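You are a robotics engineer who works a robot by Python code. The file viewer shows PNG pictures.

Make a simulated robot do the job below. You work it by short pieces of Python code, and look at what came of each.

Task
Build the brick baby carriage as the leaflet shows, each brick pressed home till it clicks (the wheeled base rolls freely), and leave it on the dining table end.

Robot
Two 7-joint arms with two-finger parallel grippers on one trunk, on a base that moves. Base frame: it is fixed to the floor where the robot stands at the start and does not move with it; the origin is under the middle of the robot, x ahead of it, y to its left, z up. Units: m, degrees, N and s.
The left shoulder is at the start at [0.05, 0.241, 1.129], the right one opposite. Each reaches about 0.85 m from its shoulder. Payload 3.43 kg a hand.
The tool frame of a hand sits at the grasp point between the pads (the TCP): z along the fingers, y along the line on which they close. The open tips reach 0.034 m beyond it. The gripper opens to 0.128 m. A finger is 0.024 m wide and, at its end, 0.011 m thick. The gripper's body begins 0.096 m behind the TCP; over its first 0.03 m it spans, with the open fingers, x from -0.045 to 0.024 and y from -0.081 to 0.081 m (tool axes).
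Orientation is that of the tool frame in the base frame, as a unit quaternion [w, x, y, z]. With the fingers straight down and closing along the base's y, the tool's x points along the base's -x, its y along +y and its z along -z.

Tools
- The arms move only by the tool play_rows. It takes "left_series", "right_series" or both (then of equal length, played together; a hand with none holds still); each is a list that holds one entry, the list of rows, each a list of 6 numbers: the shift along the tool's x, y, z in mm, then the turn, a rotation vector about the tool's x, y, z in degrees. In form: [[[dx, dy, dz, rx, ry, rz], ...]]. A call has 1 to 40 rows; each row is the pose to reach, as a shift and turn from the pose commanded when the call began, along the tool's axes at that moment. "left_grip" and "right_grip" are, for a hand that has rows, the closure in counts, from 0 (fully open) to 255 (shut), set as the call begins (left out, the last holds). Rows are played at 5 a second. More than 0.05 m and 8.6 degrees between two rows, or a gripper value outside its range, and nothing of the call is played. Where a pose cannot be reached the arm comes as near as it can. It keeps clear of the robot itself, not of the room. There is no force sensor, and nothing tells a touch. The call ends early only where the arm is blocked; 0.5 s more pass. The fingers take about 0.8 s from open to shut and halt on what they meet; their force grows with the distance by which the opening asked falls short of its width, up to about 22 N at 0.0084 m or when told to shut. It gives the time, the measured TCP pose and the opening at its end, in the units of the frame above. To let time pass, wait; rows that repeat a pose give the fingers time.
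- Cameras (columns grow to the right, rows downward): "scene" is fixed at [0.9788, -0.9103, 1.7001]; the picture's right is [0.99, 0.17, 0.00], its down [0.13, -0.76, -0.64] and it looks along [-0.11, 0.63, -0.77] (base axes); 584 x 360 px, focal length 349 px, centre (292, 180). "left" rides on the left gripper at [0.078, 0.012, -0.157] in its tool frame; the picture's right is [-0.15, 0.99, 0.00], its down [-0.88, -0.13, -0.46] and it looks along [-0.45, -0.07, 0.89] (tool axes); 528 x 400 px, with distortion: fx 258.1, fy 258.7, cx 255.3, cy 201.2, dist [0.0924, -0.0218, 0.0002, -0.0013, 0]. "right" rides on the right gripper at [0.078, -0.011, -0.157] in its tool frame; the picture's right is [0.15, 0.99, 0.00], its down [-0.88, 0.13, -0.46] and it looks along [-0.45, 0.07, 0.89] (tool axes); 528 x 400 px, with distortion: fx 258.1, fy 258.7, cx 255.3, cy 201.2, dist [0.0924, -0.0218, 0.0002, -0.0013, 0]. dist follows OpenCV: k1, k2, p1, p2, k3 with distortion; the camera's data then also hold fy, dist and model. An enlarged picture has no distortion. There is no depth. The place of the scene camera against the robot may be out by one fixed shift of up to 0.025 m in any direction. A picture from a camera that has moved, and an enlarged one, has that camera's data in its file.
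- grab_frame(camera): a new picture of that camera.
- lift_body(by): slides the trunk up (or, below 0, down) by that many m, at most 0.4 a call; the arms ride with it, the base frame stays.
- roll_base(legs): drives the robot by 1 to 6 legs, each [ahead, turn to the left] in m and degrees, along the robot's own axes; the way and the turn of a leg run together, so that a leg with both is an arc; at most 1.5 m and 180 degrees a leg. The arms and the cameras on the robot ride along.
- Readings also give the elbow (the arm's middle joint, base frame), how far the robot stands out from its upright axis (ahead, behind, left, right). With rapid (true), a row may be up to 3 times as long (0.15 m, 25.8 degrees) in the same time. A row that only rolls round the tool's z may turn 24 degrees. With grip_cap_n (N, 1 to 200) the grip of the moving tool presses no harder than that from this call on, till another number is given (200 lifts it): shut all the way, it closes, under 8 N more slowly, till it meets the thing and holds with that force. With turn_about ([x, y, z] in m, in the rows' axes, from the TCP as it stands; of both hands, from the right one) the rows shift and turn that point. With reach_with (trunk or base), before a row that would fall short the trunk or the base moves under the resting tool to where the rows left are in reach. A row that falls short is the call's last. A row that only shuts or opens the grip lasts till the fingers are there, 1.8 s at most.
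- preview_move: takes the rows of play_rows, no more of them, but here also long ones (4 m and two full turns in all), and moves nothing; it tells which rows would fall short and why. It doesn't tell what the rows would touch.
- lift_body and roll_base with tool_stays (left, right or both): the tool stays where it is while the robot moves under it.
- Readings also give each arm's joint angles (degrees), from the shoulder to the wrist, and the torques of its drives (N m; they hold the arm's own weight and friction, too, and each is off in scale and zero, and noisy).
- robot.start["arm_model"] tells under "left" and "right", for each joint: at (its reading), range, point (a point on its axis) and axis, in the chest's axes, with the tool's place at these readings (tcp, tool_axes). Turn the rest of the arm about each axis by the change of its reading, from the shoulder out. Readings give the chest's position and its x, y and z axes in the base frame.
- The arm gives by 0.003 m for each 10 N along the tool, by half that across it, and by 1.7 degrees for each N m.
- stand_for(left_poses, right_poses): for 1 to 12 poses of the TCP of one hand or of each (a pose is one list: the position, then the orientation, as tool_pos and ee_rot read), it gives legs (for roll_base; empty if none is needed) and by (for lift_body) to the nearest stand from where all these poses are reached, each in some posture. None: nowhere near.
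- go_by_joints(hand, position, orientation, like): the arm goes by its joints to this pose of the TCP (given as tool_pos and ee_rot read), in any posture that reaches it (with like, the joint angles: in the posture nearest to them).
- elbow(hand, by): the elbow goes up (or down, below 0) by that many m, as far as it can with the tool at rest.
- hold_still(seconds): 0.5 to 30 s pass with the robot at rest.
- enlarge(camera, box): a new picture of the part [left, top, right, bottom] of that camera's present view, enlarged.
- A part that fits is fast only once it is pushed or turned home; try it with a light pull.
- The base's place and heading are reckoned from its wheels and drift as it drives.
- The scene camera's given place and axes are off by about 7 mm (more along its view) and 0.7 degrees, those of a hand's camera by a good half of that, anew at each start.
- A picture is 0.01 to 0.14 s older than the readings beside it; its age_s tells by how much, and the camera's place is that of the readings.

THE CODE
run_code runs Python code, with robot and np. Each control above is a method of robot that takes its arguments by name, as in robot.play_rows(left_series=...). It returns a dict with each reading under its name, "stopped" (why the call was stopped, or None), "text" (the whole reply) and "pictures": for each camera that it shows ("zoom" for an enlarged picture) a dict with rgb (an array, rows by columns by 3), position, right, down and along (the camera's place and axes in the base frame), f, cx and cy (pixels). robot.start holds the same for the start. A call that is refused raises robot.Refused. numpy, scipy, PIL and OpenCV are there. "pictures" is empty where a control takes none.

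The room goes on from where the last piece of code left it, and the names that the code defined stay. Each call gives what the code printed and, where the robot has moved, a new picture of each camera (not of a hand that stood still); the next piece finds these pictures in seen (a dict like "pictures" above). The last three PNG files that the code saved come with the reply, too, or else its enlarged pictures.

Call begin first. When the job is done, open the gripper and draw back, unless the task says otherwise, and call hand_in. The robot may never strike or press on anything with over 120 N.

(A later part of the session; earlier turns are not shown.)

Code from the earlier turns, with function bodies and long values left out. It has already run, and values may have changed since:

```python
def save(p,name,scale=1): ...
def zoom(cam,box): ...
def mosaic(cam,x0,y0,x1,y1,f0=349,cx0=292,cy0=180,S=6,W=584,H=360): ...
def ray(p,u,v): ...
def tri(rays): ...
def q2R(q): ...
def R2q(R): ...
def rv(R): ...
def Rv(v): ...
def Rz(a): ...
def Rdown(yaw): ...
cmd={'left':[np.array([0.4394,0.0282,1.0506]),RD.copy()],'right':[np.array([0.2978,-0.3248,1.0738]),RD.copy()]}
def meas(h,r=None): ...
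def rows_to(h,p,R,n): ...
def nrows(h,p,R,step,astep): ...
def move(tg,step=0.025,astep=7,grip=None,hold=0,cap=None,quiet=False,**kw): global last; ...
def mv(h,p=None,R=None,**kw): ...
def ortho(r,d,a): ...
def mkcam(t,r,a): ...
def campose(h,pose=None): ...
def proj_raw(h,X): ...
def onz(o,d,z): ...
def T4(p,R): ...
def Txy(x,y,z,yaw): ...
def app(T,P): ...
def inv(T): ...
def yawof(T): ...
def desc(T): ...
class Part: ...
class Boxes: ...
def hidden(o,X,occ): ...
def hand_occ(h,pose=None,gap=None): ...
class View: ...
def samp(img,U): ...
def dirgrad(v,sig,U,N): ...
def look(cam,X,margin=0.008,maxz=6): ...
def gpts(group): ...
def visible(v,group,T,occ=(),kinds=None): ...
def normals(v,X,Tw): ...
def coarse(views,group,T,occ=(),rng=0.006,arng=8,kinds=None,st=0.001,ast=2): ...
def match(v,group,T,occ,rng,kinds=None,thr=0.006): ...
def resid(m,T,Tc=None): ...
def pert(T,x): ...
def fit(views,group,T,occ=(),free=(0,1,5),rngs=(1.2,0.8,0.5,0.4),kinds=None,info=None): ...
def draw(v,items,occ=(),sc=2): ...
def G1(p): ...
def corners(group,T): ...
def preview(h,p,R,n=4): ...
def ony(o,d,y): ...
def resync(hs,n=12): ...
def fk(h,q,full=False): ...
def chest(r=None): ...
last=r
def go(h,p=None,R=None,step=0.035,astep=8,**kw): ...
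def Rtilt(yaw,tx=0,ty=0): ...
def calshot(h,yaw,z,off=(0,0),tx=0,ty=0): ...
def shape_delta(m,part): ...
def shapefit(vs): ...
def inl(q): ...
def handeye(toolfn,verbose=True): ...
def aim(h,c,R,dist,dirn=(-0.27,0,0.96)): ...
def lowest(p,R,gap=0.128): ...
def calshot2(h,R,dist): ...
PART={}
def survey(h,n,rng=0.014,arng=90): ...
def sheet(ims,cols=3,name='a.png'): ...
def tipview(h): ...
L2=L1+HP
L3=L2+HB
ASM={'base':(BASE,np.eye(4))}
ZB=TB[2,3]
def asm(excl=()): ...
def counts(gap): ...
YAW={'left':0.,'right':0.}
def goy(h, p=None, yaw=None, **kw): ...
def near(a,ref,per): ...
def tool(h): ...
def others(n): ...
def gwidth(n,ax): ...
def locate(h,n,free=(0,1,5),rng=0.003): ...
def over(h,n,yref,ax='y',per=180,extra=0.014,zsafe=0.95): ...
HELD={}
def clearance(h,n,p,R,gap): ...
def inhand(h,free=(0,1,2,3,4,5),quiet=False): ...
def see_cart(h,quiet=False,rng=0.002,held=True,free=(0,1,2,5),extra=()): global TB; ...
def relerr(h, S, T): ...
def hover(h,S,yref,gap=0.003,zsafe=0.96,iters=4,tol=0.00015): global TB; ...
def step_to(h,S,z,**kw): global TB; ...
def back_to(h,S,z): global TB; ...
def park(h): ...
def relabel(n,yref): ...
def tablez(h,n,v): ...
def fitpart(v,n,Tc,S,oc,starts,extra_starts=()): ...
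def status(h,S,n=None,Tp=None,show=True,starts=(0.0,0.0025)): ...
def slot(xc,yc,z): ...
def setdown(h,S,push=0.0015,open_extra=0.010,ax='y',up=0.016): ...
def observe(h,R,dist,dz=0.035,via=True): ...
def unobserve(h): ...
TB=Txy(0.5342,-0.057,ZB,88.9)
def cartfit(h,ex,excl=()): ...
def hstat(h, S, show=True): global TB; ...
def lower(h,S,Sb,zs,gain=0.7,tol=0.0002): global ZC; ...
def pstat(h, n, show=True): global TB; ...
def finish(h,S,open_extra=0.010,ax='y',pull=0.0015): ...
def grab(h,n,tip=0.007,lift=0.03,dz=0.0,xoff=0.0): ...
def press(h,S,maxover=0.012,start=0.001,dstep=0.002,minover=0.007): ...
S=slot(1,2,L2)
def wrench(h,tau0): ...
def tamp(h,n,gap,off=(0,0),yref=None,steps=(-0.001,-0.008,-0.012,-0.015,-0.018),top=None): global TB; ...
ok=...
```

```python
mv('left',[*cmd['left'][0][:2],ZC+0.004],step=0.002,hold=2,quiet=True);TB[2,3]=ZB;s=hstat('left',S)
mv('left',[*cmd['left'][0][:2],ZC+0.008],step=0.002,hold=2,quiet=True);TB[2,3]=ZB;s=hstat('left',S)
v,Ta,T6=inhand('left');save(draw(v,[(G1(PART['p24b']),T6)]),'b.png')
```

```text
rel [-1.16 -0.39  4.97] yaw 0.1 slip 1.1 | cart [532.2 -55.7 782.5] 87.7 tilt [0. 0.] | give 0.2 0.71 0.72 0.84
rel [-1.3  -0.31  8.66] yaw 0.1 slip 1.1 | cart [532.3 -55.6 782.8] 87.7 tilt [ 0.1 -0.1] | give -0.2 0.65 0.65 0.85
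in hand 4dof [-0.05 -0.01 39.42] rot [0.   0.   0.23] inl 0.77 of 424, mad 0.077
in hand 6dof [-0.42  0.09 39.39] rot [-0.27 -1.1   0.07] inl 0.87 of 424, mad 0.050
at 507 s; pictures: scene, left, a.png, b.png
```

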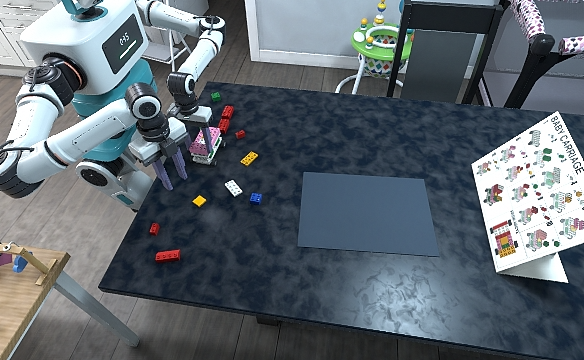

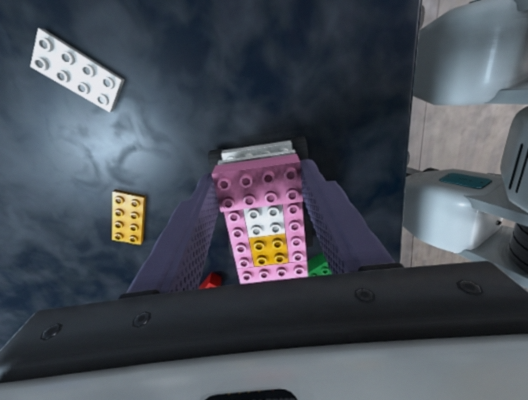

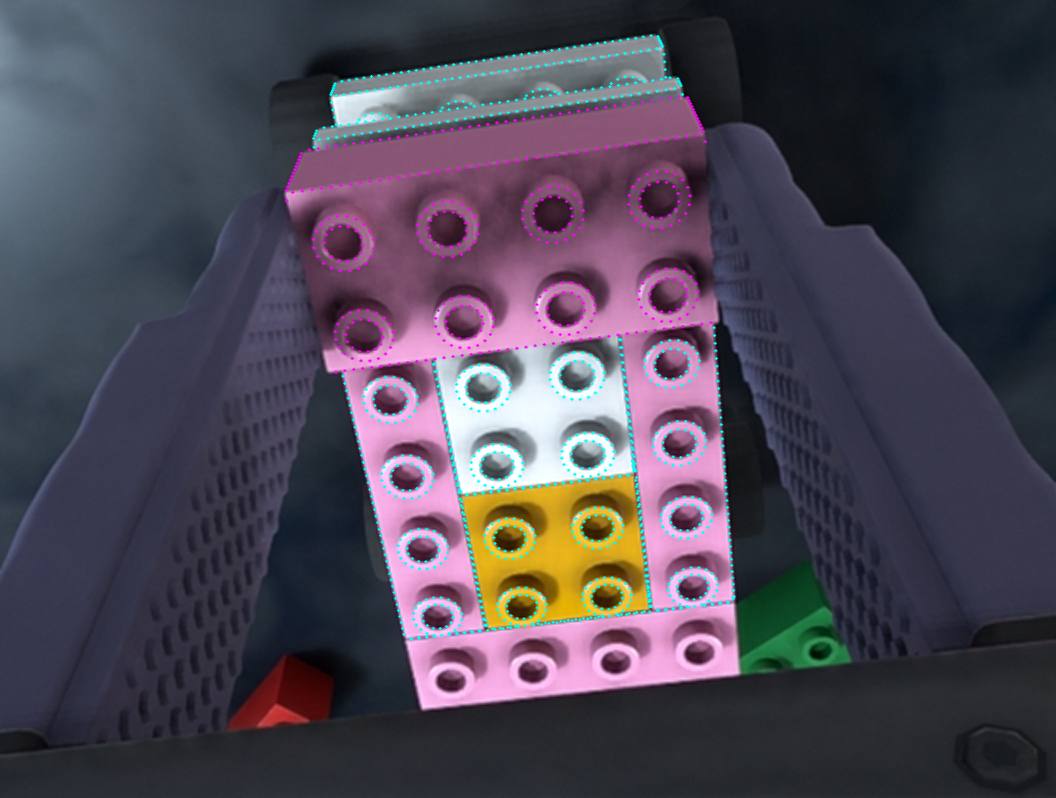

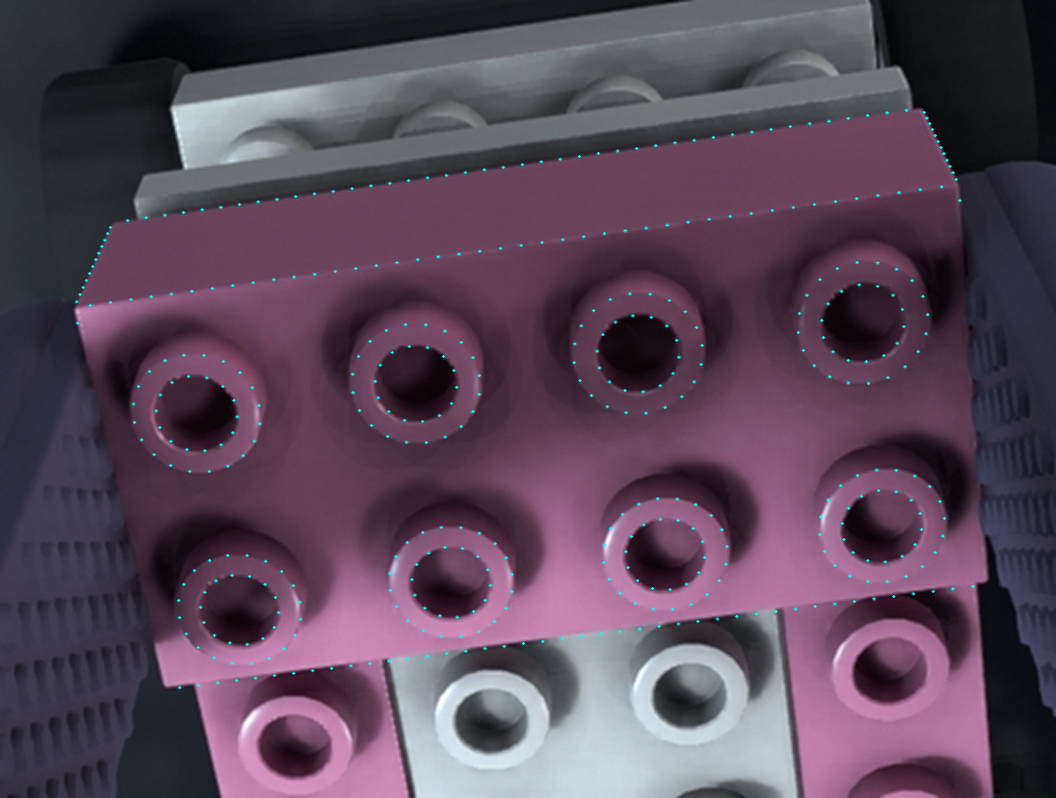

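```python
HELD['left'][1]=inv(tool('left'))@T6
def settle(h,S,Sb=None,z=0.0055,tol=0.0003,n=5,up=0.005):
    global ZC
    Sb=S if Sb is None else Sb
    for it in range(n):
        e,a=relerr(h,Sb,TB);p0=cmd[h][0].copy();ZC=p0[2]-e[2]
        if it>0 and np.abs(e[:2]).max()<tol and abs(a)<0.35: return True
        p=p0-TB[:3,:3]@np.r_[e[:2]*(0.85 if it else 0.7),0];p[2]=max(ZC+z+up,p0[2])
        goy(h,p,YAW[h]-(a*0.8 if abs(a)>0.2 else 0),step=0.003)
        p[2]=ZC+z;mv(h,p,step=0.002,hold=2,quiet=True);print('settle',end=' ');s=hstat(h,S)
    e,a=relerr(h,Sb,TB);ZC=cmd[h][0][2]-e[2]
    return np.abs(e[:2]).max()<0.0005
def press(h,S,maxover=0.012,start=0.001,dstep=0.002,minover=0.007,zent=0.0036):
    zprev=None;z0=None
    for d in np.arange(start,-maxover-1e-6,-dstep):
        mv(h,[*cmd[h][0][:2],ZC+d],step=0.001,hold=2,quiet=True);pm,_=meas(h);TB[2,3]=ZB-(pm[2]-cmd[h][0][2])
        print('%.1f'%(d*1000),end=' ');s=hstat(h,S);z=s['e'][2]
        if z>zent and d<0: print('NOT ENTERED');mv(h,[*cmd[h][0][:2],ZC+0.0055],step=0.002,hold=2,quiet=True);TB[2,3]=ZB;hstat(h,S);return False
        if s['q']<0.45 or abs(s['slip'])>0.0012 or np.abs(s['e'][:2]).max()>0.0012 or np.abs(s['tilt']).max()>2: print('ODD');return False
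        if z0 is None: z0=z
        if z0-z>0.0023 and z<0.0009 and zprev-z<0.00025 and d<=-minover+1e-6: print('HOME travel %.1f'%((z0-z)*1000));return True
        zprev=z
    print('END travel %.1f'%((z0-z)*1000));return z0-z>0.002
ok=settle('left',S) and press('left',S,maxover=0.011,minover=0.009)
if ok:
    finish('left',S);s=tamp('left','p24b',0.038,off=(0.003,0))
```

```text
settle rel [-0.06 -0.23  5.05] yaw -0.0 slip -0.0 | cart [532.1 -55.8 783.3] 87.7 tilt [ 0.1 -0. ] | give -0.1 0.67 0.67 0.79
1.0 rel [ 0.19 -0.01  3.06] yaw 0.0 slip -0.0 | cart [532.3 -56.1 781.2] 87.7 tilt [ 0.1 -0.1] | give 1.2 0.69 0.67 0.77
-1.0 rel [ 0.15 -0.04  2.89] yaw 0.1 slip -0.0 | cart [532.4 -56.1 779.4] 87.6 tilt [ 0.2 -0.2] | give 3.0 0.68 0.68 0.77
-3.0 rel [ 0.15 -0.02  2.73] yaw 0.1 slip -0.0 | cart [532.4 -56.1 777.5] 87.6 tilt [ 0.2 -0.3] | give 4.8 0.68 0.69 0.77
-5.0 rel [ 0.15 -0.03  2.64] yaw 0.1 slip -0.0 | cart [532.4 -56.1 775.6] 87.6 tilt [ 0.3 -0.3] | give 6.7 0.66 0.68 0.77
-7.0 rel [ 0.16 -0.07  2.41] yaw 0.1 slip -0.0 | cart [532.4 -56.1 773.9] 87.6 tilt [ 0.3 -0.4] | give 8.2 0.65 0.67 0.78
-9.0 rel [ 0.14 -0.07  0.1 ] yaw 0.1 slip 0.1 | cart [532.4 -56.  774.3] 87.5 tilt [ 0.3 -0.2] | give 9.3 0.63 0.65 0.86
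-11.0 rel [ 0.14 -0.07 -0.23] yaw 0.2 slip 0.1 | cart [532.4 -56.1 772.6] 87.5 tilt [ 0.3 -0.3] | give 11.0 0.63 0.67 0.77
END travel 3.3
pull rel [ 0.13 -0.08 -0.21] yaw 0.2 slip 0.1 | cart [532.4 -56.  784.1] 87.5 tilt [ 0.2 -0.3] | give -2.4 0.64 0.67 0.77
after p24b z -0.52 0.78 | free [ 0.53 -0.   -0.19] [ 0.2 -1.7  0.1] 0.87 | cart [532.4 -56.9 783. ] 87.6 tilt [ 0.2 -0.3] 0.63 | give -0.3
  p24b -1: tips 0.11 (0.15) give 0.6 F [-0.  0. -4.] tilt [ 0.1 -0.2] xy [532.2 -56.6] 0.57
  p24b -8: tips -0.04 (0.03) give 7.4 F [ -0.   0. -18.] tilt [ 0.1 -0.4] xy [532.2 -56.6] 0.57
  p24b -12: tips -0.12 (-0.04) give 11.9 F [  1.   1. -26.] tilt [ 0.1 -0.4] xy [532.2 -56.6] 0.55
  p24b -15: tips -0.09 (-0.01) give 14.3 F [  1.  -0. -33.] tilt [ 0.1 -0.5] xy [532.3 -56.6] 0.56
  p24b -18: tips -0.03 (-0.03) give 17.3 F [  1.  -0. -39.] tilt [ 0.1 -0.6] xy [532.3 -56.5] 0.54
after p24b z -0.16 0.82 | free [ 0.42 -0.07 -0.07] [ 0.2 -1.3  0.1] 0.93 | cart [532.2 -56.5 784. ] 87.6 tilt [ 0.2 -0.5] 0.56 | give -0.8
at 532 s; pictures: scene, left, a.png
```

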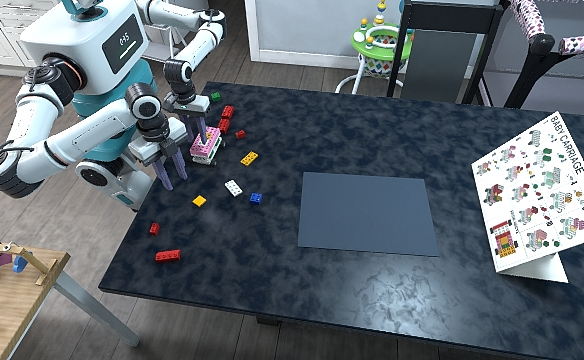

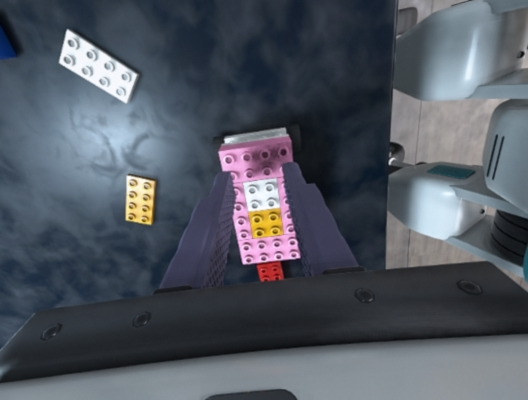

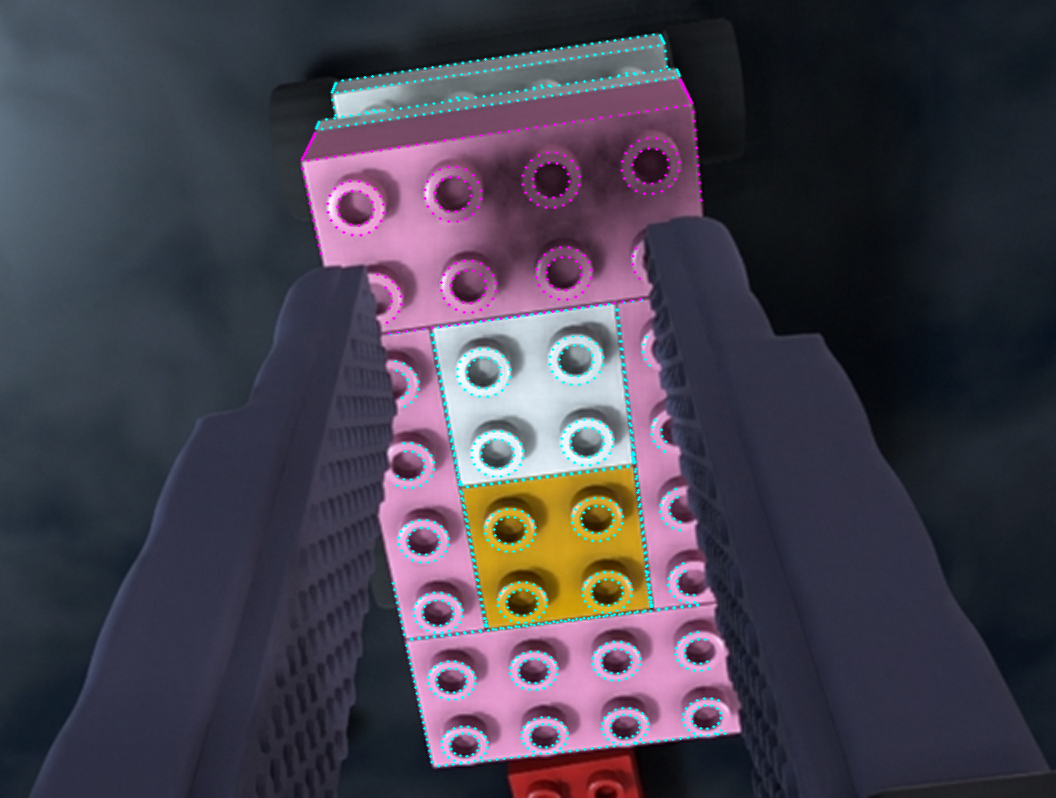

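```python
s=tamp('left','p24b',0.038,off=(0.016,0),steps=(-0.001,-0.014,-0.021))
s=tamp('left','p24a',0.038,off=(-0.016,0),steps=(-0.001,-0.014,-0.021))
s=tamp('left','p24a',0.038,off=(-0.002,0),steps=(-0.001,-0.014,-0.018,-0.021))
goy('left',[*cmd['left'][0][:2],0.97]);goy('left',[0.58,0.2,1.0],70,grip=0)
v,T=observe('left',Rtilt(64,0,80),0.33,dz=0.04)
save(v.rgb,'a.png',2)
```

```text
p24b -1: tips 0.02 (0.35) give -1.0 F [-1. -0. -2.] tilt [ 0.  -0.4] xy [532.4 -56.5] 0.58
  p24b -14: tips -0.11 (0.22) give 12.2 F [ -1.   1. -29.] tilt [ 0.1 -0.6] xy [532.5 -56.4] 0.51
  p24b -21: tips -0.23 (0.30) give 19.2 F [  1.  -1. -44.] tilt [ 0.1 -0.7] xy [532.5 -56.3] 0.48
after p24b z -0.40 0.83 | free [ 0.41 -0.01 -0.06] [ 0.3 -1.4  0.1] 0.92 | cart [532.7 -56.5 783.3] 87.7 tilt [ 0.1 -0.6] 0.56 | give -1.0
  p24a -1: tips 0.25 (0.18) give 1.7 F [-1.  1. -5.] tilt [-0.2 -0.1] xy [532.8 -56. ] 0.73
  p24a -14: tips 0.20 (0.15) give 14.6 F [  2.  -1. -34.] tilt [-0.1 -0.1] xy [532.8 -56. ] 0.73
  p24a -21: tips 0.25 (0.07) give 20.6 F [  2.  -1. -47.] tilt [ 0.  -0.2] xy [532.8 -56. ] 0.73
after p24a z 0.27 1.00 | free [-0.02 -0.14  0.27] [-0.2  0.  -0.1] 1.00 | cart [533.  -56.  782.5] 87.7 tilt [ 0.1 -0.4] 0.72 | give -0.1
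  p24a -1: tips 0.37 (-0.81) give 0.1 F [-1. -1. -2.] tilt [ 0.1 -1. ] xy [532.5 -55.9] 0.66
  p24a -14: tips -0.21 (-0.78) give 13.5 F [  1.  -1. -31.] tilt [ 0.1 -0.5] xy [532.5 -55.9] 0.65
  p24a -18: tips -0.17 (-0.87) give 17.5 F [  2.  -0. -39.] tilt [ 0.1 -0.6] xy [532.5 -55.9] 0.65
  p24a -21: tips -0.17 (-1.28) give 20.5 F [  2.  -1. -46.] tilt [ 0.1 -1. ] xy [532.5 -55.9] 0.65
after p24a z 0.16 0.96 | free [-0.09 -0.09 -0.12] [-0.1  0.5 -0.1] 0.95 | cart [532.3 -55.2 782.4] 87.7 tilt [-0.  -0.9] 0.67 | give 0.2
[0.6103 0.0836 0.8608] lowest 0.7986779139700649
Traceback (most recent call last):
  File "code58", line 6, in <module>
    v,T=observe('left',Rtilt(64,0,80),0.33,dz=0.04)
        ~~~~~~~^^^^^^^^^^^^^^^^^^^^^^^^^^^^^^^^^^^^
  File "code39", line 5, in observe
    assert lowest(p,R)>0.80
           ^^^^^^^^^^^^^^^^
AssertionError
at 569 s; pictures: scene, left, a.png
```

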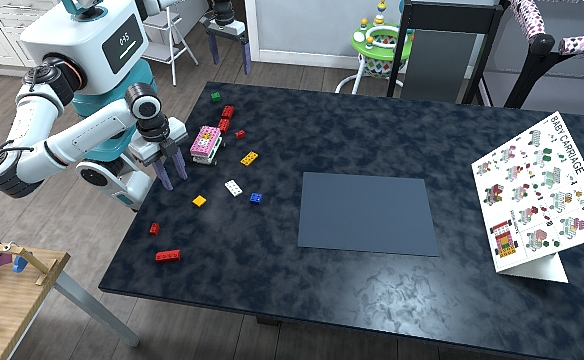

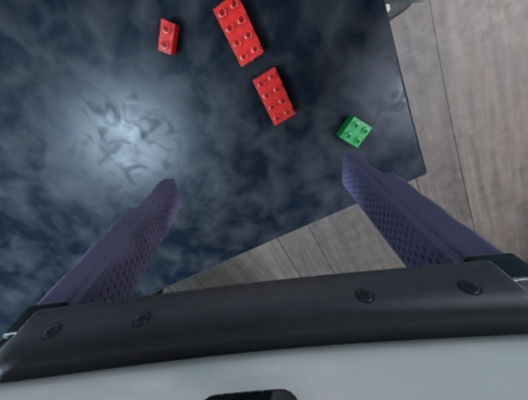

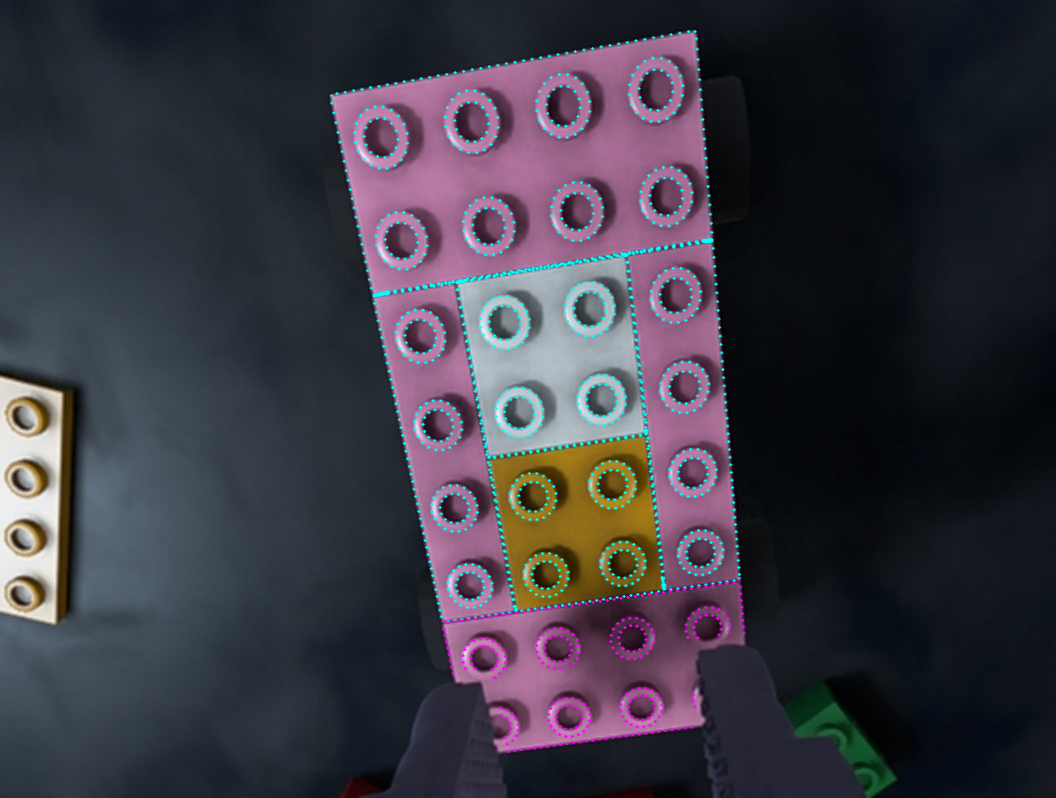

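```python
v,T=observe('left',Rtilt(64,0,80),0.33,dz=0.06)
save(v.rgb,'a.png',2)
for i,xs in enumerate(((0.03,0.064),(-0.064,0.0))):
    X=app(T,np.array([[x,-0.032,z] for x in xs for z in(0.005,0.056)]));w=look('left',X,0.003);save(w.rgb,'bc'[i]+'.png',2)
```

```text
[0.6103 0.0836 0.8808] lowest 0.8186779139700648
cart p [533.01 -55.2  782.97] yaw 87.50 tilt [0. 0.] inl 0.58 of 2603, mad 0.166
p [533.11 -55.27 782.95] yaw 87.53 tilt [-0.14  0.04] inl 0.58 of 2602, mad 0.163
   g24a dz 0.01 inl 0.51 of 69, mad 0.145
   g24b dz 0.17 inl 0.69 of 96, mad 0.132
   w44a dz 0.03 inl 0.58 of 92, mad 0.128
   w44b dz 0.21 inl 0.74 of 180, mad 0.141
   w22 dz 0.04 inl 0.73 of 191, mad 0.139
   y22 dz -0.01 inl 0.69 of 191, mad 0.133
   p14b dz 0.02 inl 0.75 of 207, mad 0.136
   p14a dz 0.09 inl 0.63 of 293, mad 0.168
   p24a dz 0.01 inl 0.68 of 463, mad 0.137
   p24b dz -0.09 inl 0.59 of 383, mad 0.172
at 573 s; pictures: scene, left, a.png, b.png, c.png
```

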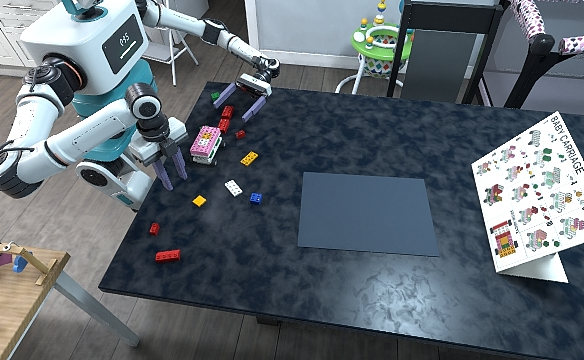

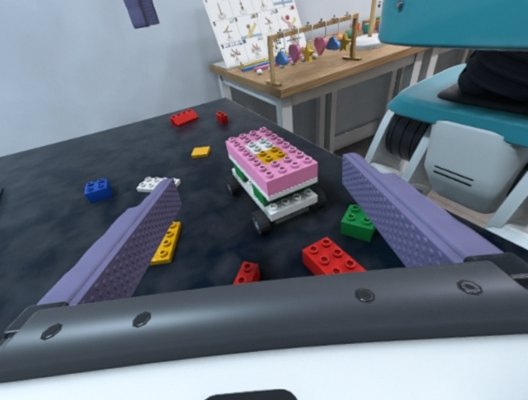

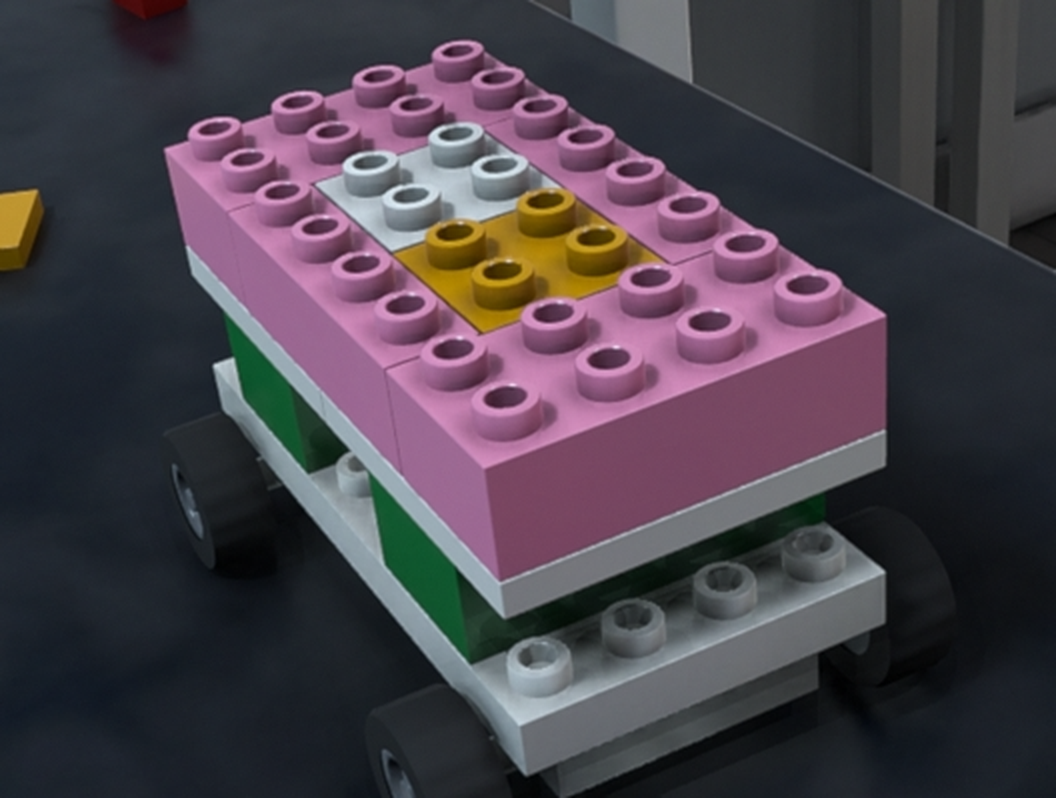

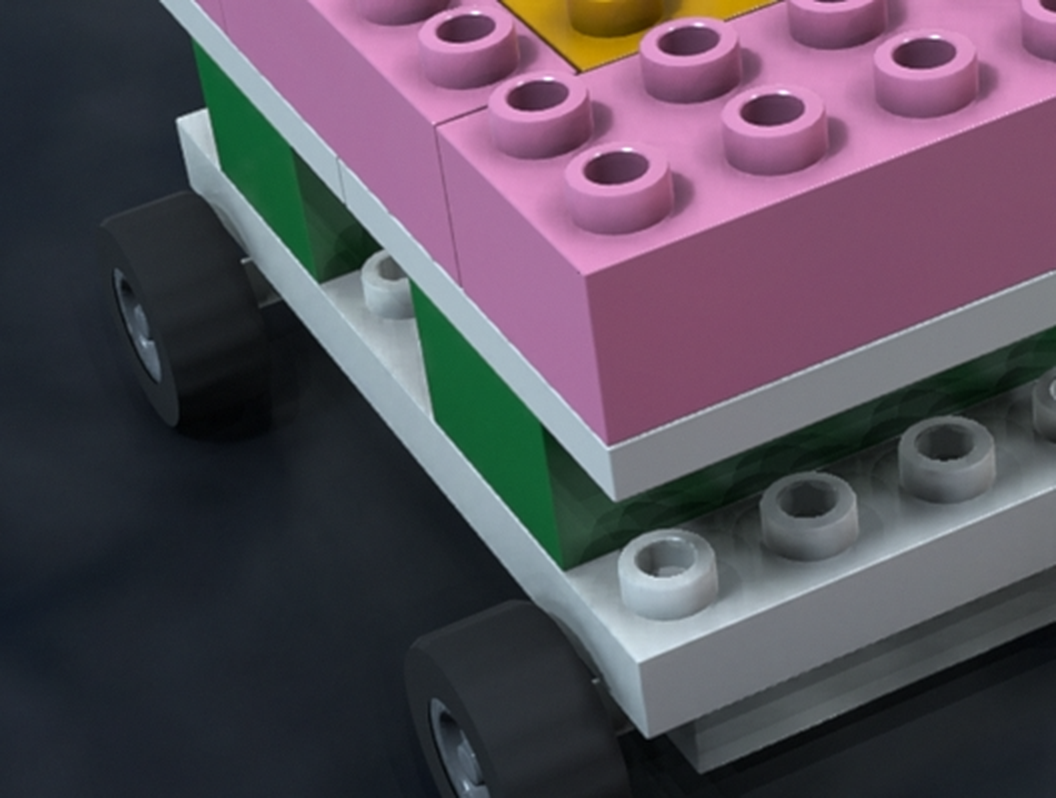

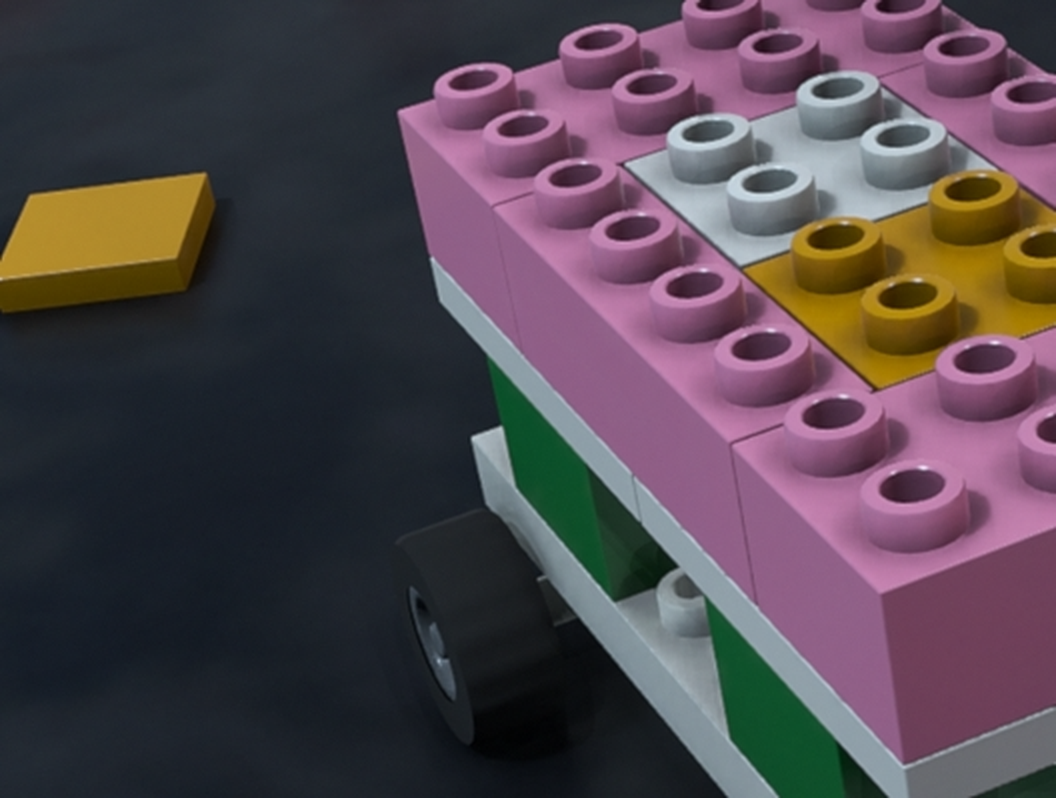

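```python
unobserve('left');park('left');TB=Txy(0.5326,-0.056,ZB,87.6)
relabel('tile',-30);v=over('right','tile',-30);T=tablez('right','tile',v)
grab('right','tile',tip=0.002)
S=slot(5,2,L3);hover('right',S,-90,gap=0.004,iters=1,tol=0.0003)
```

```text
locate tile p [ 573.75 -275.1   759.8 ] yaw -28.00 tilt [0. 0.] inl 1.00 of 118, mad 0.037
locate tile p [ 573.02 -274.43  759.8 ] yaw -27.98 tilt [0. 0.] inl 0.97 of 118, mad 0.067
tool [ 0.5737 -0.2751  0.8121] -28.0004559721611 gap 0.0456 [70.3, 61.6, -85.8, 115.3, -104.0, 82.1, -97.7]
z free p [ 573.33 -274.57  758.71] yaw -27.96 tilt [0. 0.] inl 1.00 of 118, mad 0.038
finger clearance (np.float64(0.06496969328933726), 'wp')
gap 0.0307 expected in hand [ 0.  0. 36.]
in hand 4dof [ 0.43  0.2  37.41] rot [ 0.    0.   -0.42] inl 0.88 of 75, mad 0.038
in hand 6dof [ 0.91 -0.12 36.33] rot [2.07 1.98 0.27] inl 0.92 of 77, mad 0.032
z fixed [ 0.9396  0.1227 36.    ] inl 0.82 of 76, mad 0.110
cart p [533.14 -56.59 782.14] yaw 87.76 tilt [0. 0.] inl 0.62 of 1245, mad 0.136
cart p [533.23 -56.63 781.28] yaw 87.92 tilt [0. 0.] inl 0.60 of 1221, mad 0.144
  err mm [0.04 0.05 8.76] yaw -0.16
[81.2, 22.2, -88.0, 113.5, -97.8, 92.2, 3.6]
at 589 s; pictures: scene, right, left, b.png, a.png
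```

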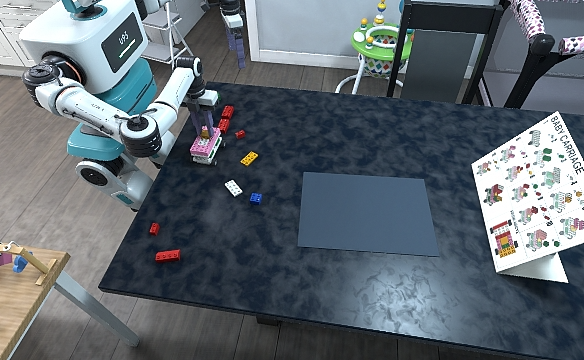

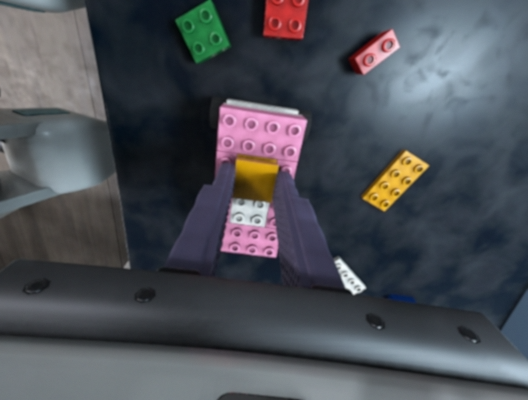

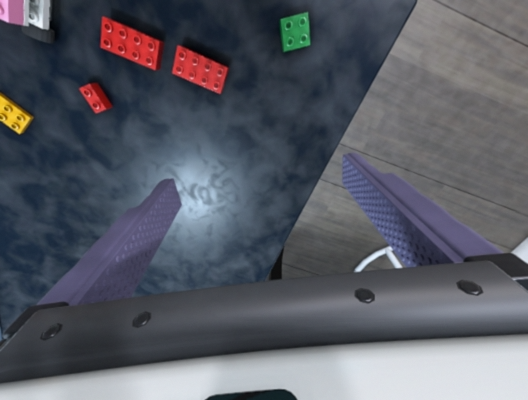

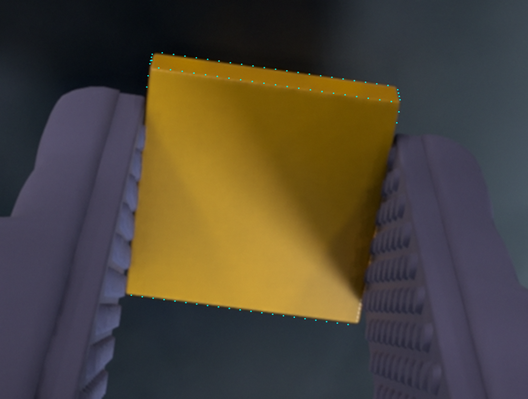

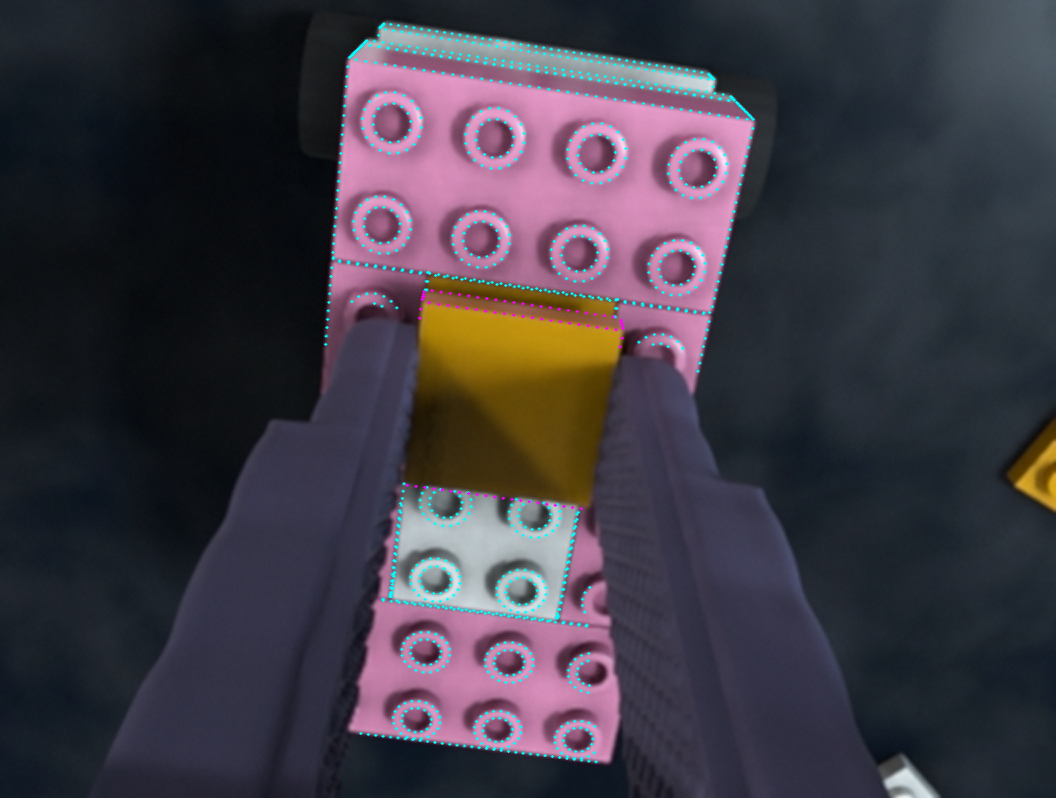

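```python
n,Ti=HELD['right'];Ti=Ti.copy();Ti[2,3]=0.0372;Ti[0,3]=0.0005
g=G1(PART[n]);v=look('right',corners(g,tool('right')@Ti),0.004);Ta,q=fit([v],g,tool('right')@Ti);HELD['right'][1]=inv(tool('right'))@Ta;print(HELD['right'][1][:3,3]*1000,q)
v=look('right',corners(asm(),TB),0.004);ex=[(PART[n],Ta)]
for kinds in [None,(3,4),(4,),(3,),(0,)]:
    T,q=fit([v],asm(),TB,occ=ex,free=(0,1,2,5),kinds=kinds,rngs=(1.2,0.8,0.6,0.4,0.4));print(kinds,desc(T),q,np.round(relerr('right',S,T)[0]*1000,2))
```

```text
[ 0.5206  0.3159 37.2   ] inl 0.91 of 76, mad 0.055
None p [533.26 -56.66 781.21] yaw 87.93 tilt [0. 0.] inl 0.60 of 1223, mad 0.144 [-0.36 -0.12  7.63]
(3, 4) p [533.27 -56.65 781.24] yaw 87.92 tilt [0. 0.] inl 0.83 of 605, mad 0.100 [-0.37 -0.11  7.61]
(4,) p [533.29 -56.65 781.39] yaw 87.95 tilt [0. 0.] inl 0.82 of 249, mad 0.087 [-0.37 -0.09  7.45]
(3,) p [533.27 -56.64 781.13] yaw 87.91 tilt [0. 0.] inl 0.82 of 355, mad 0.093 [-0.38 -0.11  7.71]
(0,) p [533.04 -56.74 780.96] yaw 87.89 tilt [0. 0.] inl 0.44 of 425, mad 0.205 [-0.27 -0.32  7.88]
at 589 s; pictures: 1288_zoom.png, 1289_zoom.png
```

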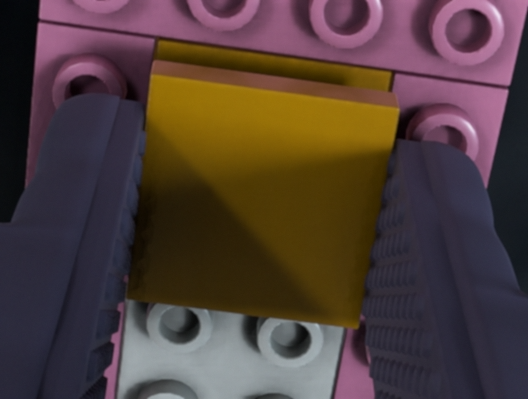

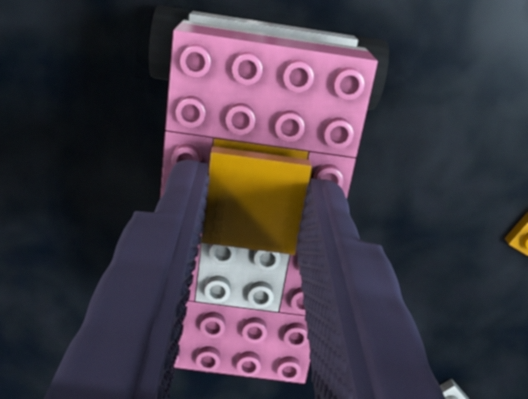

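```python
ok=settle('right',S,tol=0.00025);print(ok)
for d in(0.003,0.0015,0.0):
    mv('right',[*cmd['right'][0][:2],ZC+d],step=0.001,hold=2,quiet=True);print(d,end=' ');s=hstat('right',S)
```

```text
settle rel [-0.49  0.06  4.96] yaw 0.3 slip -0.2 | cart [533.3 -56.3 781.7] 87.7 tilt [-0.1 -0.3] | give 0.0 0.60 0.61 1.00
settle rel [0.25 0.15 5.45] yaw 0.3 slip -0.1 | cart [533.4 -56.6 781.6] 87.5 tilt [-0.2 -0.3] | give -0.1 0.60 0.63 0.98
True
0.003 rel [-0.32 -0.02  2.71] yaw 0.1 slip -0.1 | cart [533.3 -56.  781.8] 87.7 tilt [-0.1 -0.3] | give -0.7 0.59 0.61 1.00
0.0015 rel [-0.35 -0.04  2.67] yaw -0.1 slip -0.1 | cart [533.3 -56.  780.3] 87.9 tilt [-0.1 -0.2] | give 0.8 0.58 0.61 1.00
0.0 rel [-0.38 -0.06  1.85] yaw 0.0 slip -0.2 | cart [533.2 -55.9 779.6] 87.7 tilt [ 0.1 -0.1] | give 3.2 0.60 0.61 1.00
at 596 s; pictures: scene, right, a.png
```

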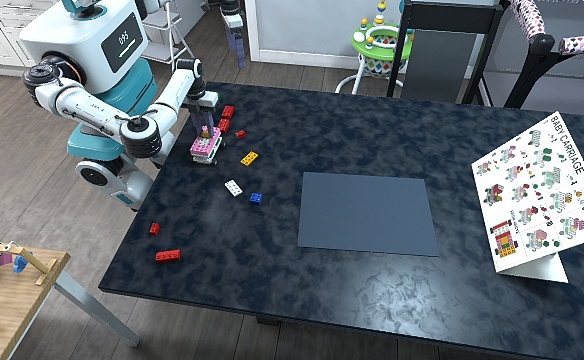

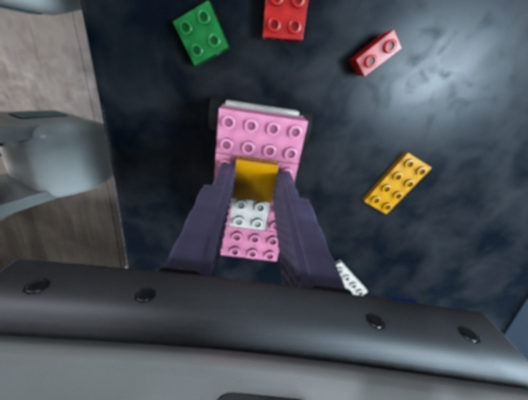

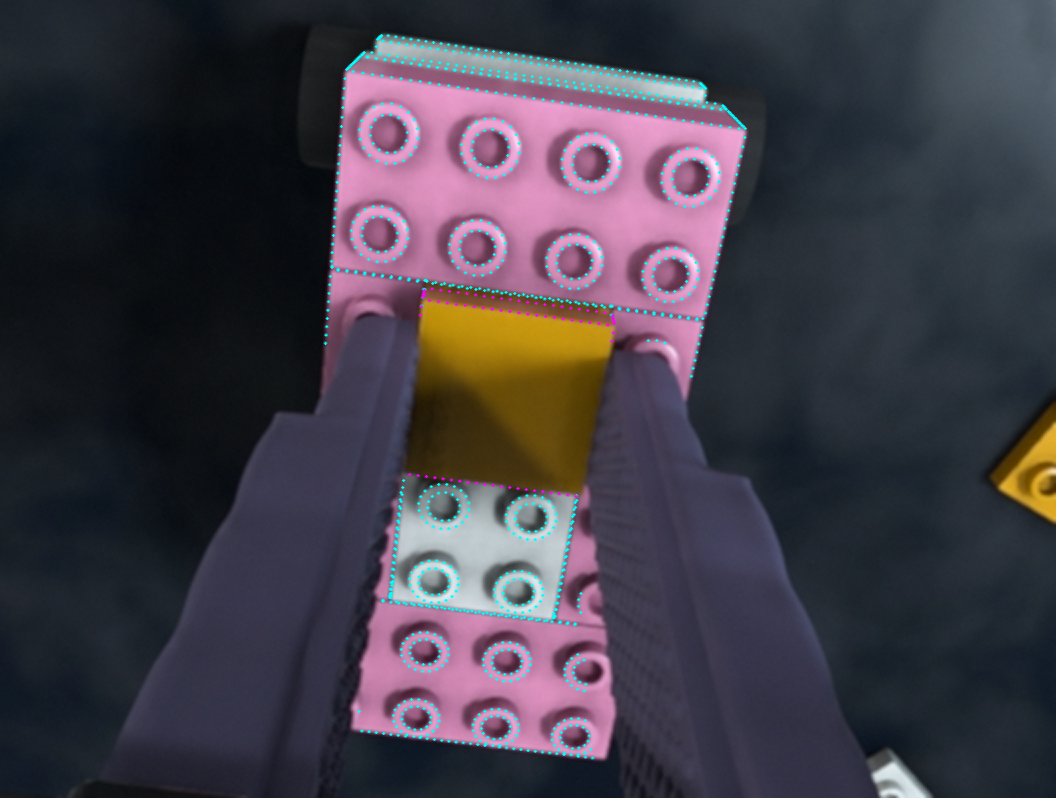

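```python
mv('right',[*cmd['right'][0][:2],ZC+0.002],step=0.001,hold=1,quiet=True)
setdown('right',S,push=0,open_extra=0.008,up=0.022)
s=tamp('right','tile',0.008,steps=(0.0005,-0.003,-0.006,-0.009,-0.012,-0.015))
```

```text
tile 0: tips 2.99 (3.02) give 2.2 F [-0.  1. -4.] tilt [ 0.1 -0.1] xy [533.1 -55.2] 0.67
  tile -3: tips 2.49 (2.47) give 5.3 F [  1.   0. -11.] tilt [0.1 0.1] xy [533.1 -55.2] 0.66
  tile -6: tips -0.04 (-0.11) give 5.6 F [  1.   2. -13.] tilt [0.2 0.1] xy [533.1 -55.2] 0.65
  tile -9: tips -0.10 (-0.21) give 8.2 F [  0.   1. -17.] tilt [0.4 0.2] xy [533.1 -55.2] 0.64
  tile -12: tips -0.19 (-0.30) give 11.1 F [  1.   2. -26.] tilt [0.5 0.3] xy [533.1 -55.2] 0.60
  tile -15: tips -0.17 (-0.32) give 15.7 F [  2.   0. -30.] tilt [0.4 0.4] xy [533.1 -55.2] 0.60
after tile z 0.63 0.79 | free [ 0.33  0.19 -2.09] [ 1.6 -5.4 -0.2] 0.88 | cart [533.3 -54.8 781.6] 87.8 tilt [ 0.  -0.1] 0.69 | give 0.8
at 611 s; pictures: scene, right, a.png
```

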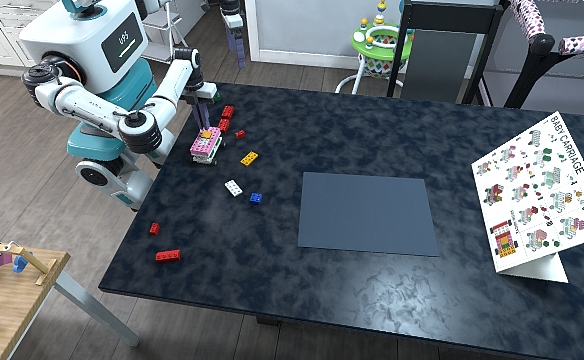

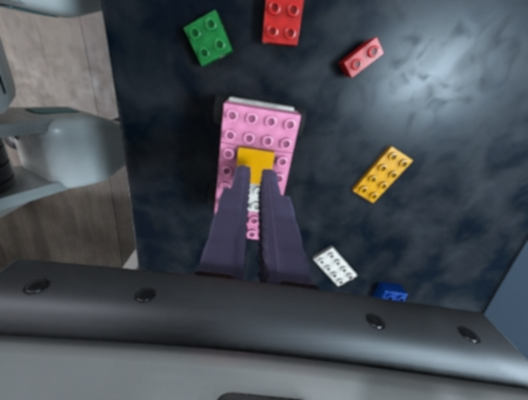

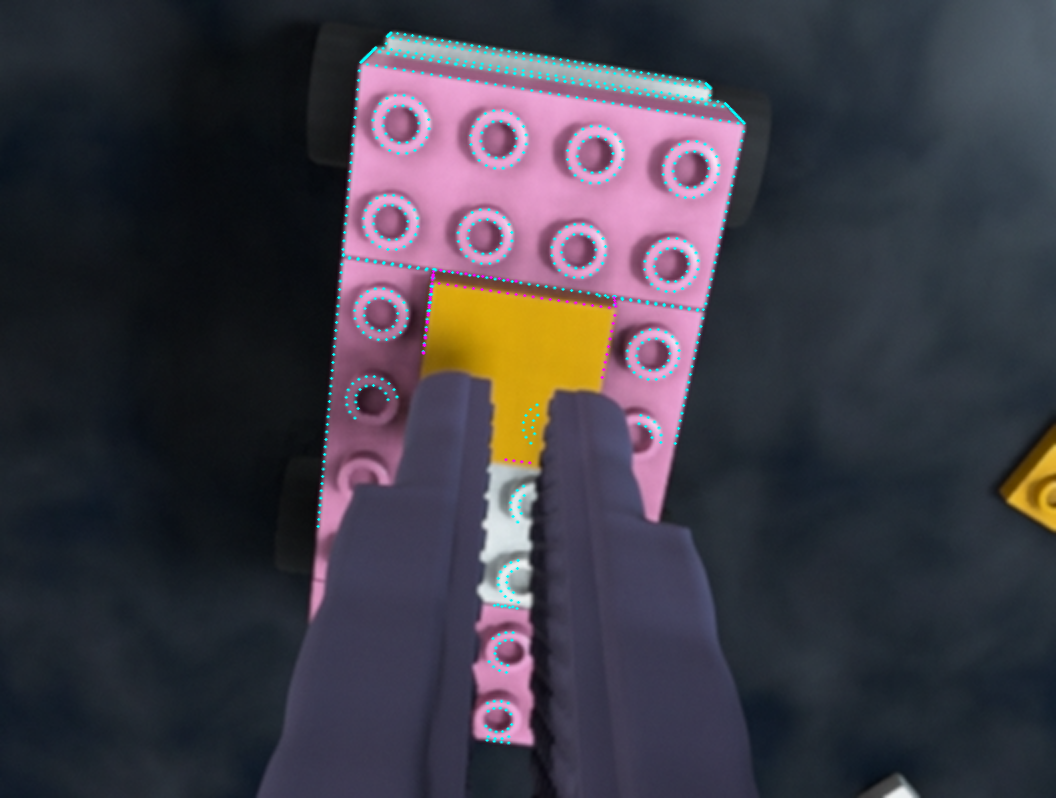

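```python
v=over('right','r12b',5,ax='x');grab('right','r12b',tip=0.008,xoff=-0.004)
S=slot(3,3.5,L3);hover('right',S@Txy(-0.0004,0.0004,0,0),0,gap=0.006,iters=1)
ok=settle('right',S,S@Txy(-0.0001,0.0001,0,0),tol=0.00025);print(ok)
```

```text
locate r12b p [ 473.21 -404.41  759.8 ] yaw -85.14 tilt [0. 0.] inl 0.93 of 180, mad 0.058
locate r12b p [ 473.03 -405.22  759.8 ] yaw -85.28 tilt [0. 0.] inl 0.94 of 179, mad 0.090
tool [ 0.4732 -0.4044  0.8249] 4.862448797539614 gap 0.0457 [64.4, 93.9, -84.5, 127.4, -101.1, 73.3, -149.8]
finger clearance (np.float64(0.04730984743530914), 'slope')
gap 0.0305 expected in hand [-4.  0. 42.]
in hand 4dof [-4.54  0.37 44.9 ] rot [ 0.    0.   -0.05] inl 0.81 of 129, mad 0.057
in hand 6dof [-4.39 -0.48 44.37] rot [ 2.06 -0.3   0.79] inl 0.84 of 130, mad 0.043
z fixed [-3.3164  0.3293 42.    ] inl 0.78 of 129, mad 0.121
cart p [533.03 -54.7  782.05] yaw 87.66 tilt [0. 0.] inl 0.63 of 1389, mad 0.144
cart p [533.31 -53.41 781.26] yaw 87.55 tilt [0. 0.] inl 0.57 of 1324, mad 0.157
  err mm [-1.35  0.19 10.69] yaw 0.11
[80.3, 28.3, -85.7, 123.0, -97.3, 94.3, -83.9]
settle rel [0.35 0.64 5.29] yaw 0.1 slip 0.2 | cart [533.6 -54.4 781.7] 87.6 tilt [-0.2 -0. ] | give -0.4 0.55 0.57 0.86
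settle rel [-0.8  -0.5   6.56] yaw 0.1 slip 0.2 | cart [533.  -53.6 780.8] 87.6 tilt [-0.3  0.1] | give -0.5 0.56 0.60 0.85
settle rel [0.62 0.35 5.  ] yaw -0.4 slip 0.2 | cart [533.2 -54.2 781.6] 88.0 tilt [-0.2 -0. ] | give 0.7 0.56 0.59 0.84
settle rel [0.47 0.48 5.71] yaw 0.1 slip 0.2 | cart [533.6 -54.7 781.6] 87.9 tilt [-0.3  0. ] | give 0.9 0.55 0.59 0.83
settle rel [-0.74  0.39  6.06] yaw 0.1 slip 0.3 | cart [533.8 -54.  781.2] 87.9 tilt [-0.3  0.1] | give 0.8 0.54 0.59 0.81
False
at 636 s; pictures: scene, right, b.png, a.png
```

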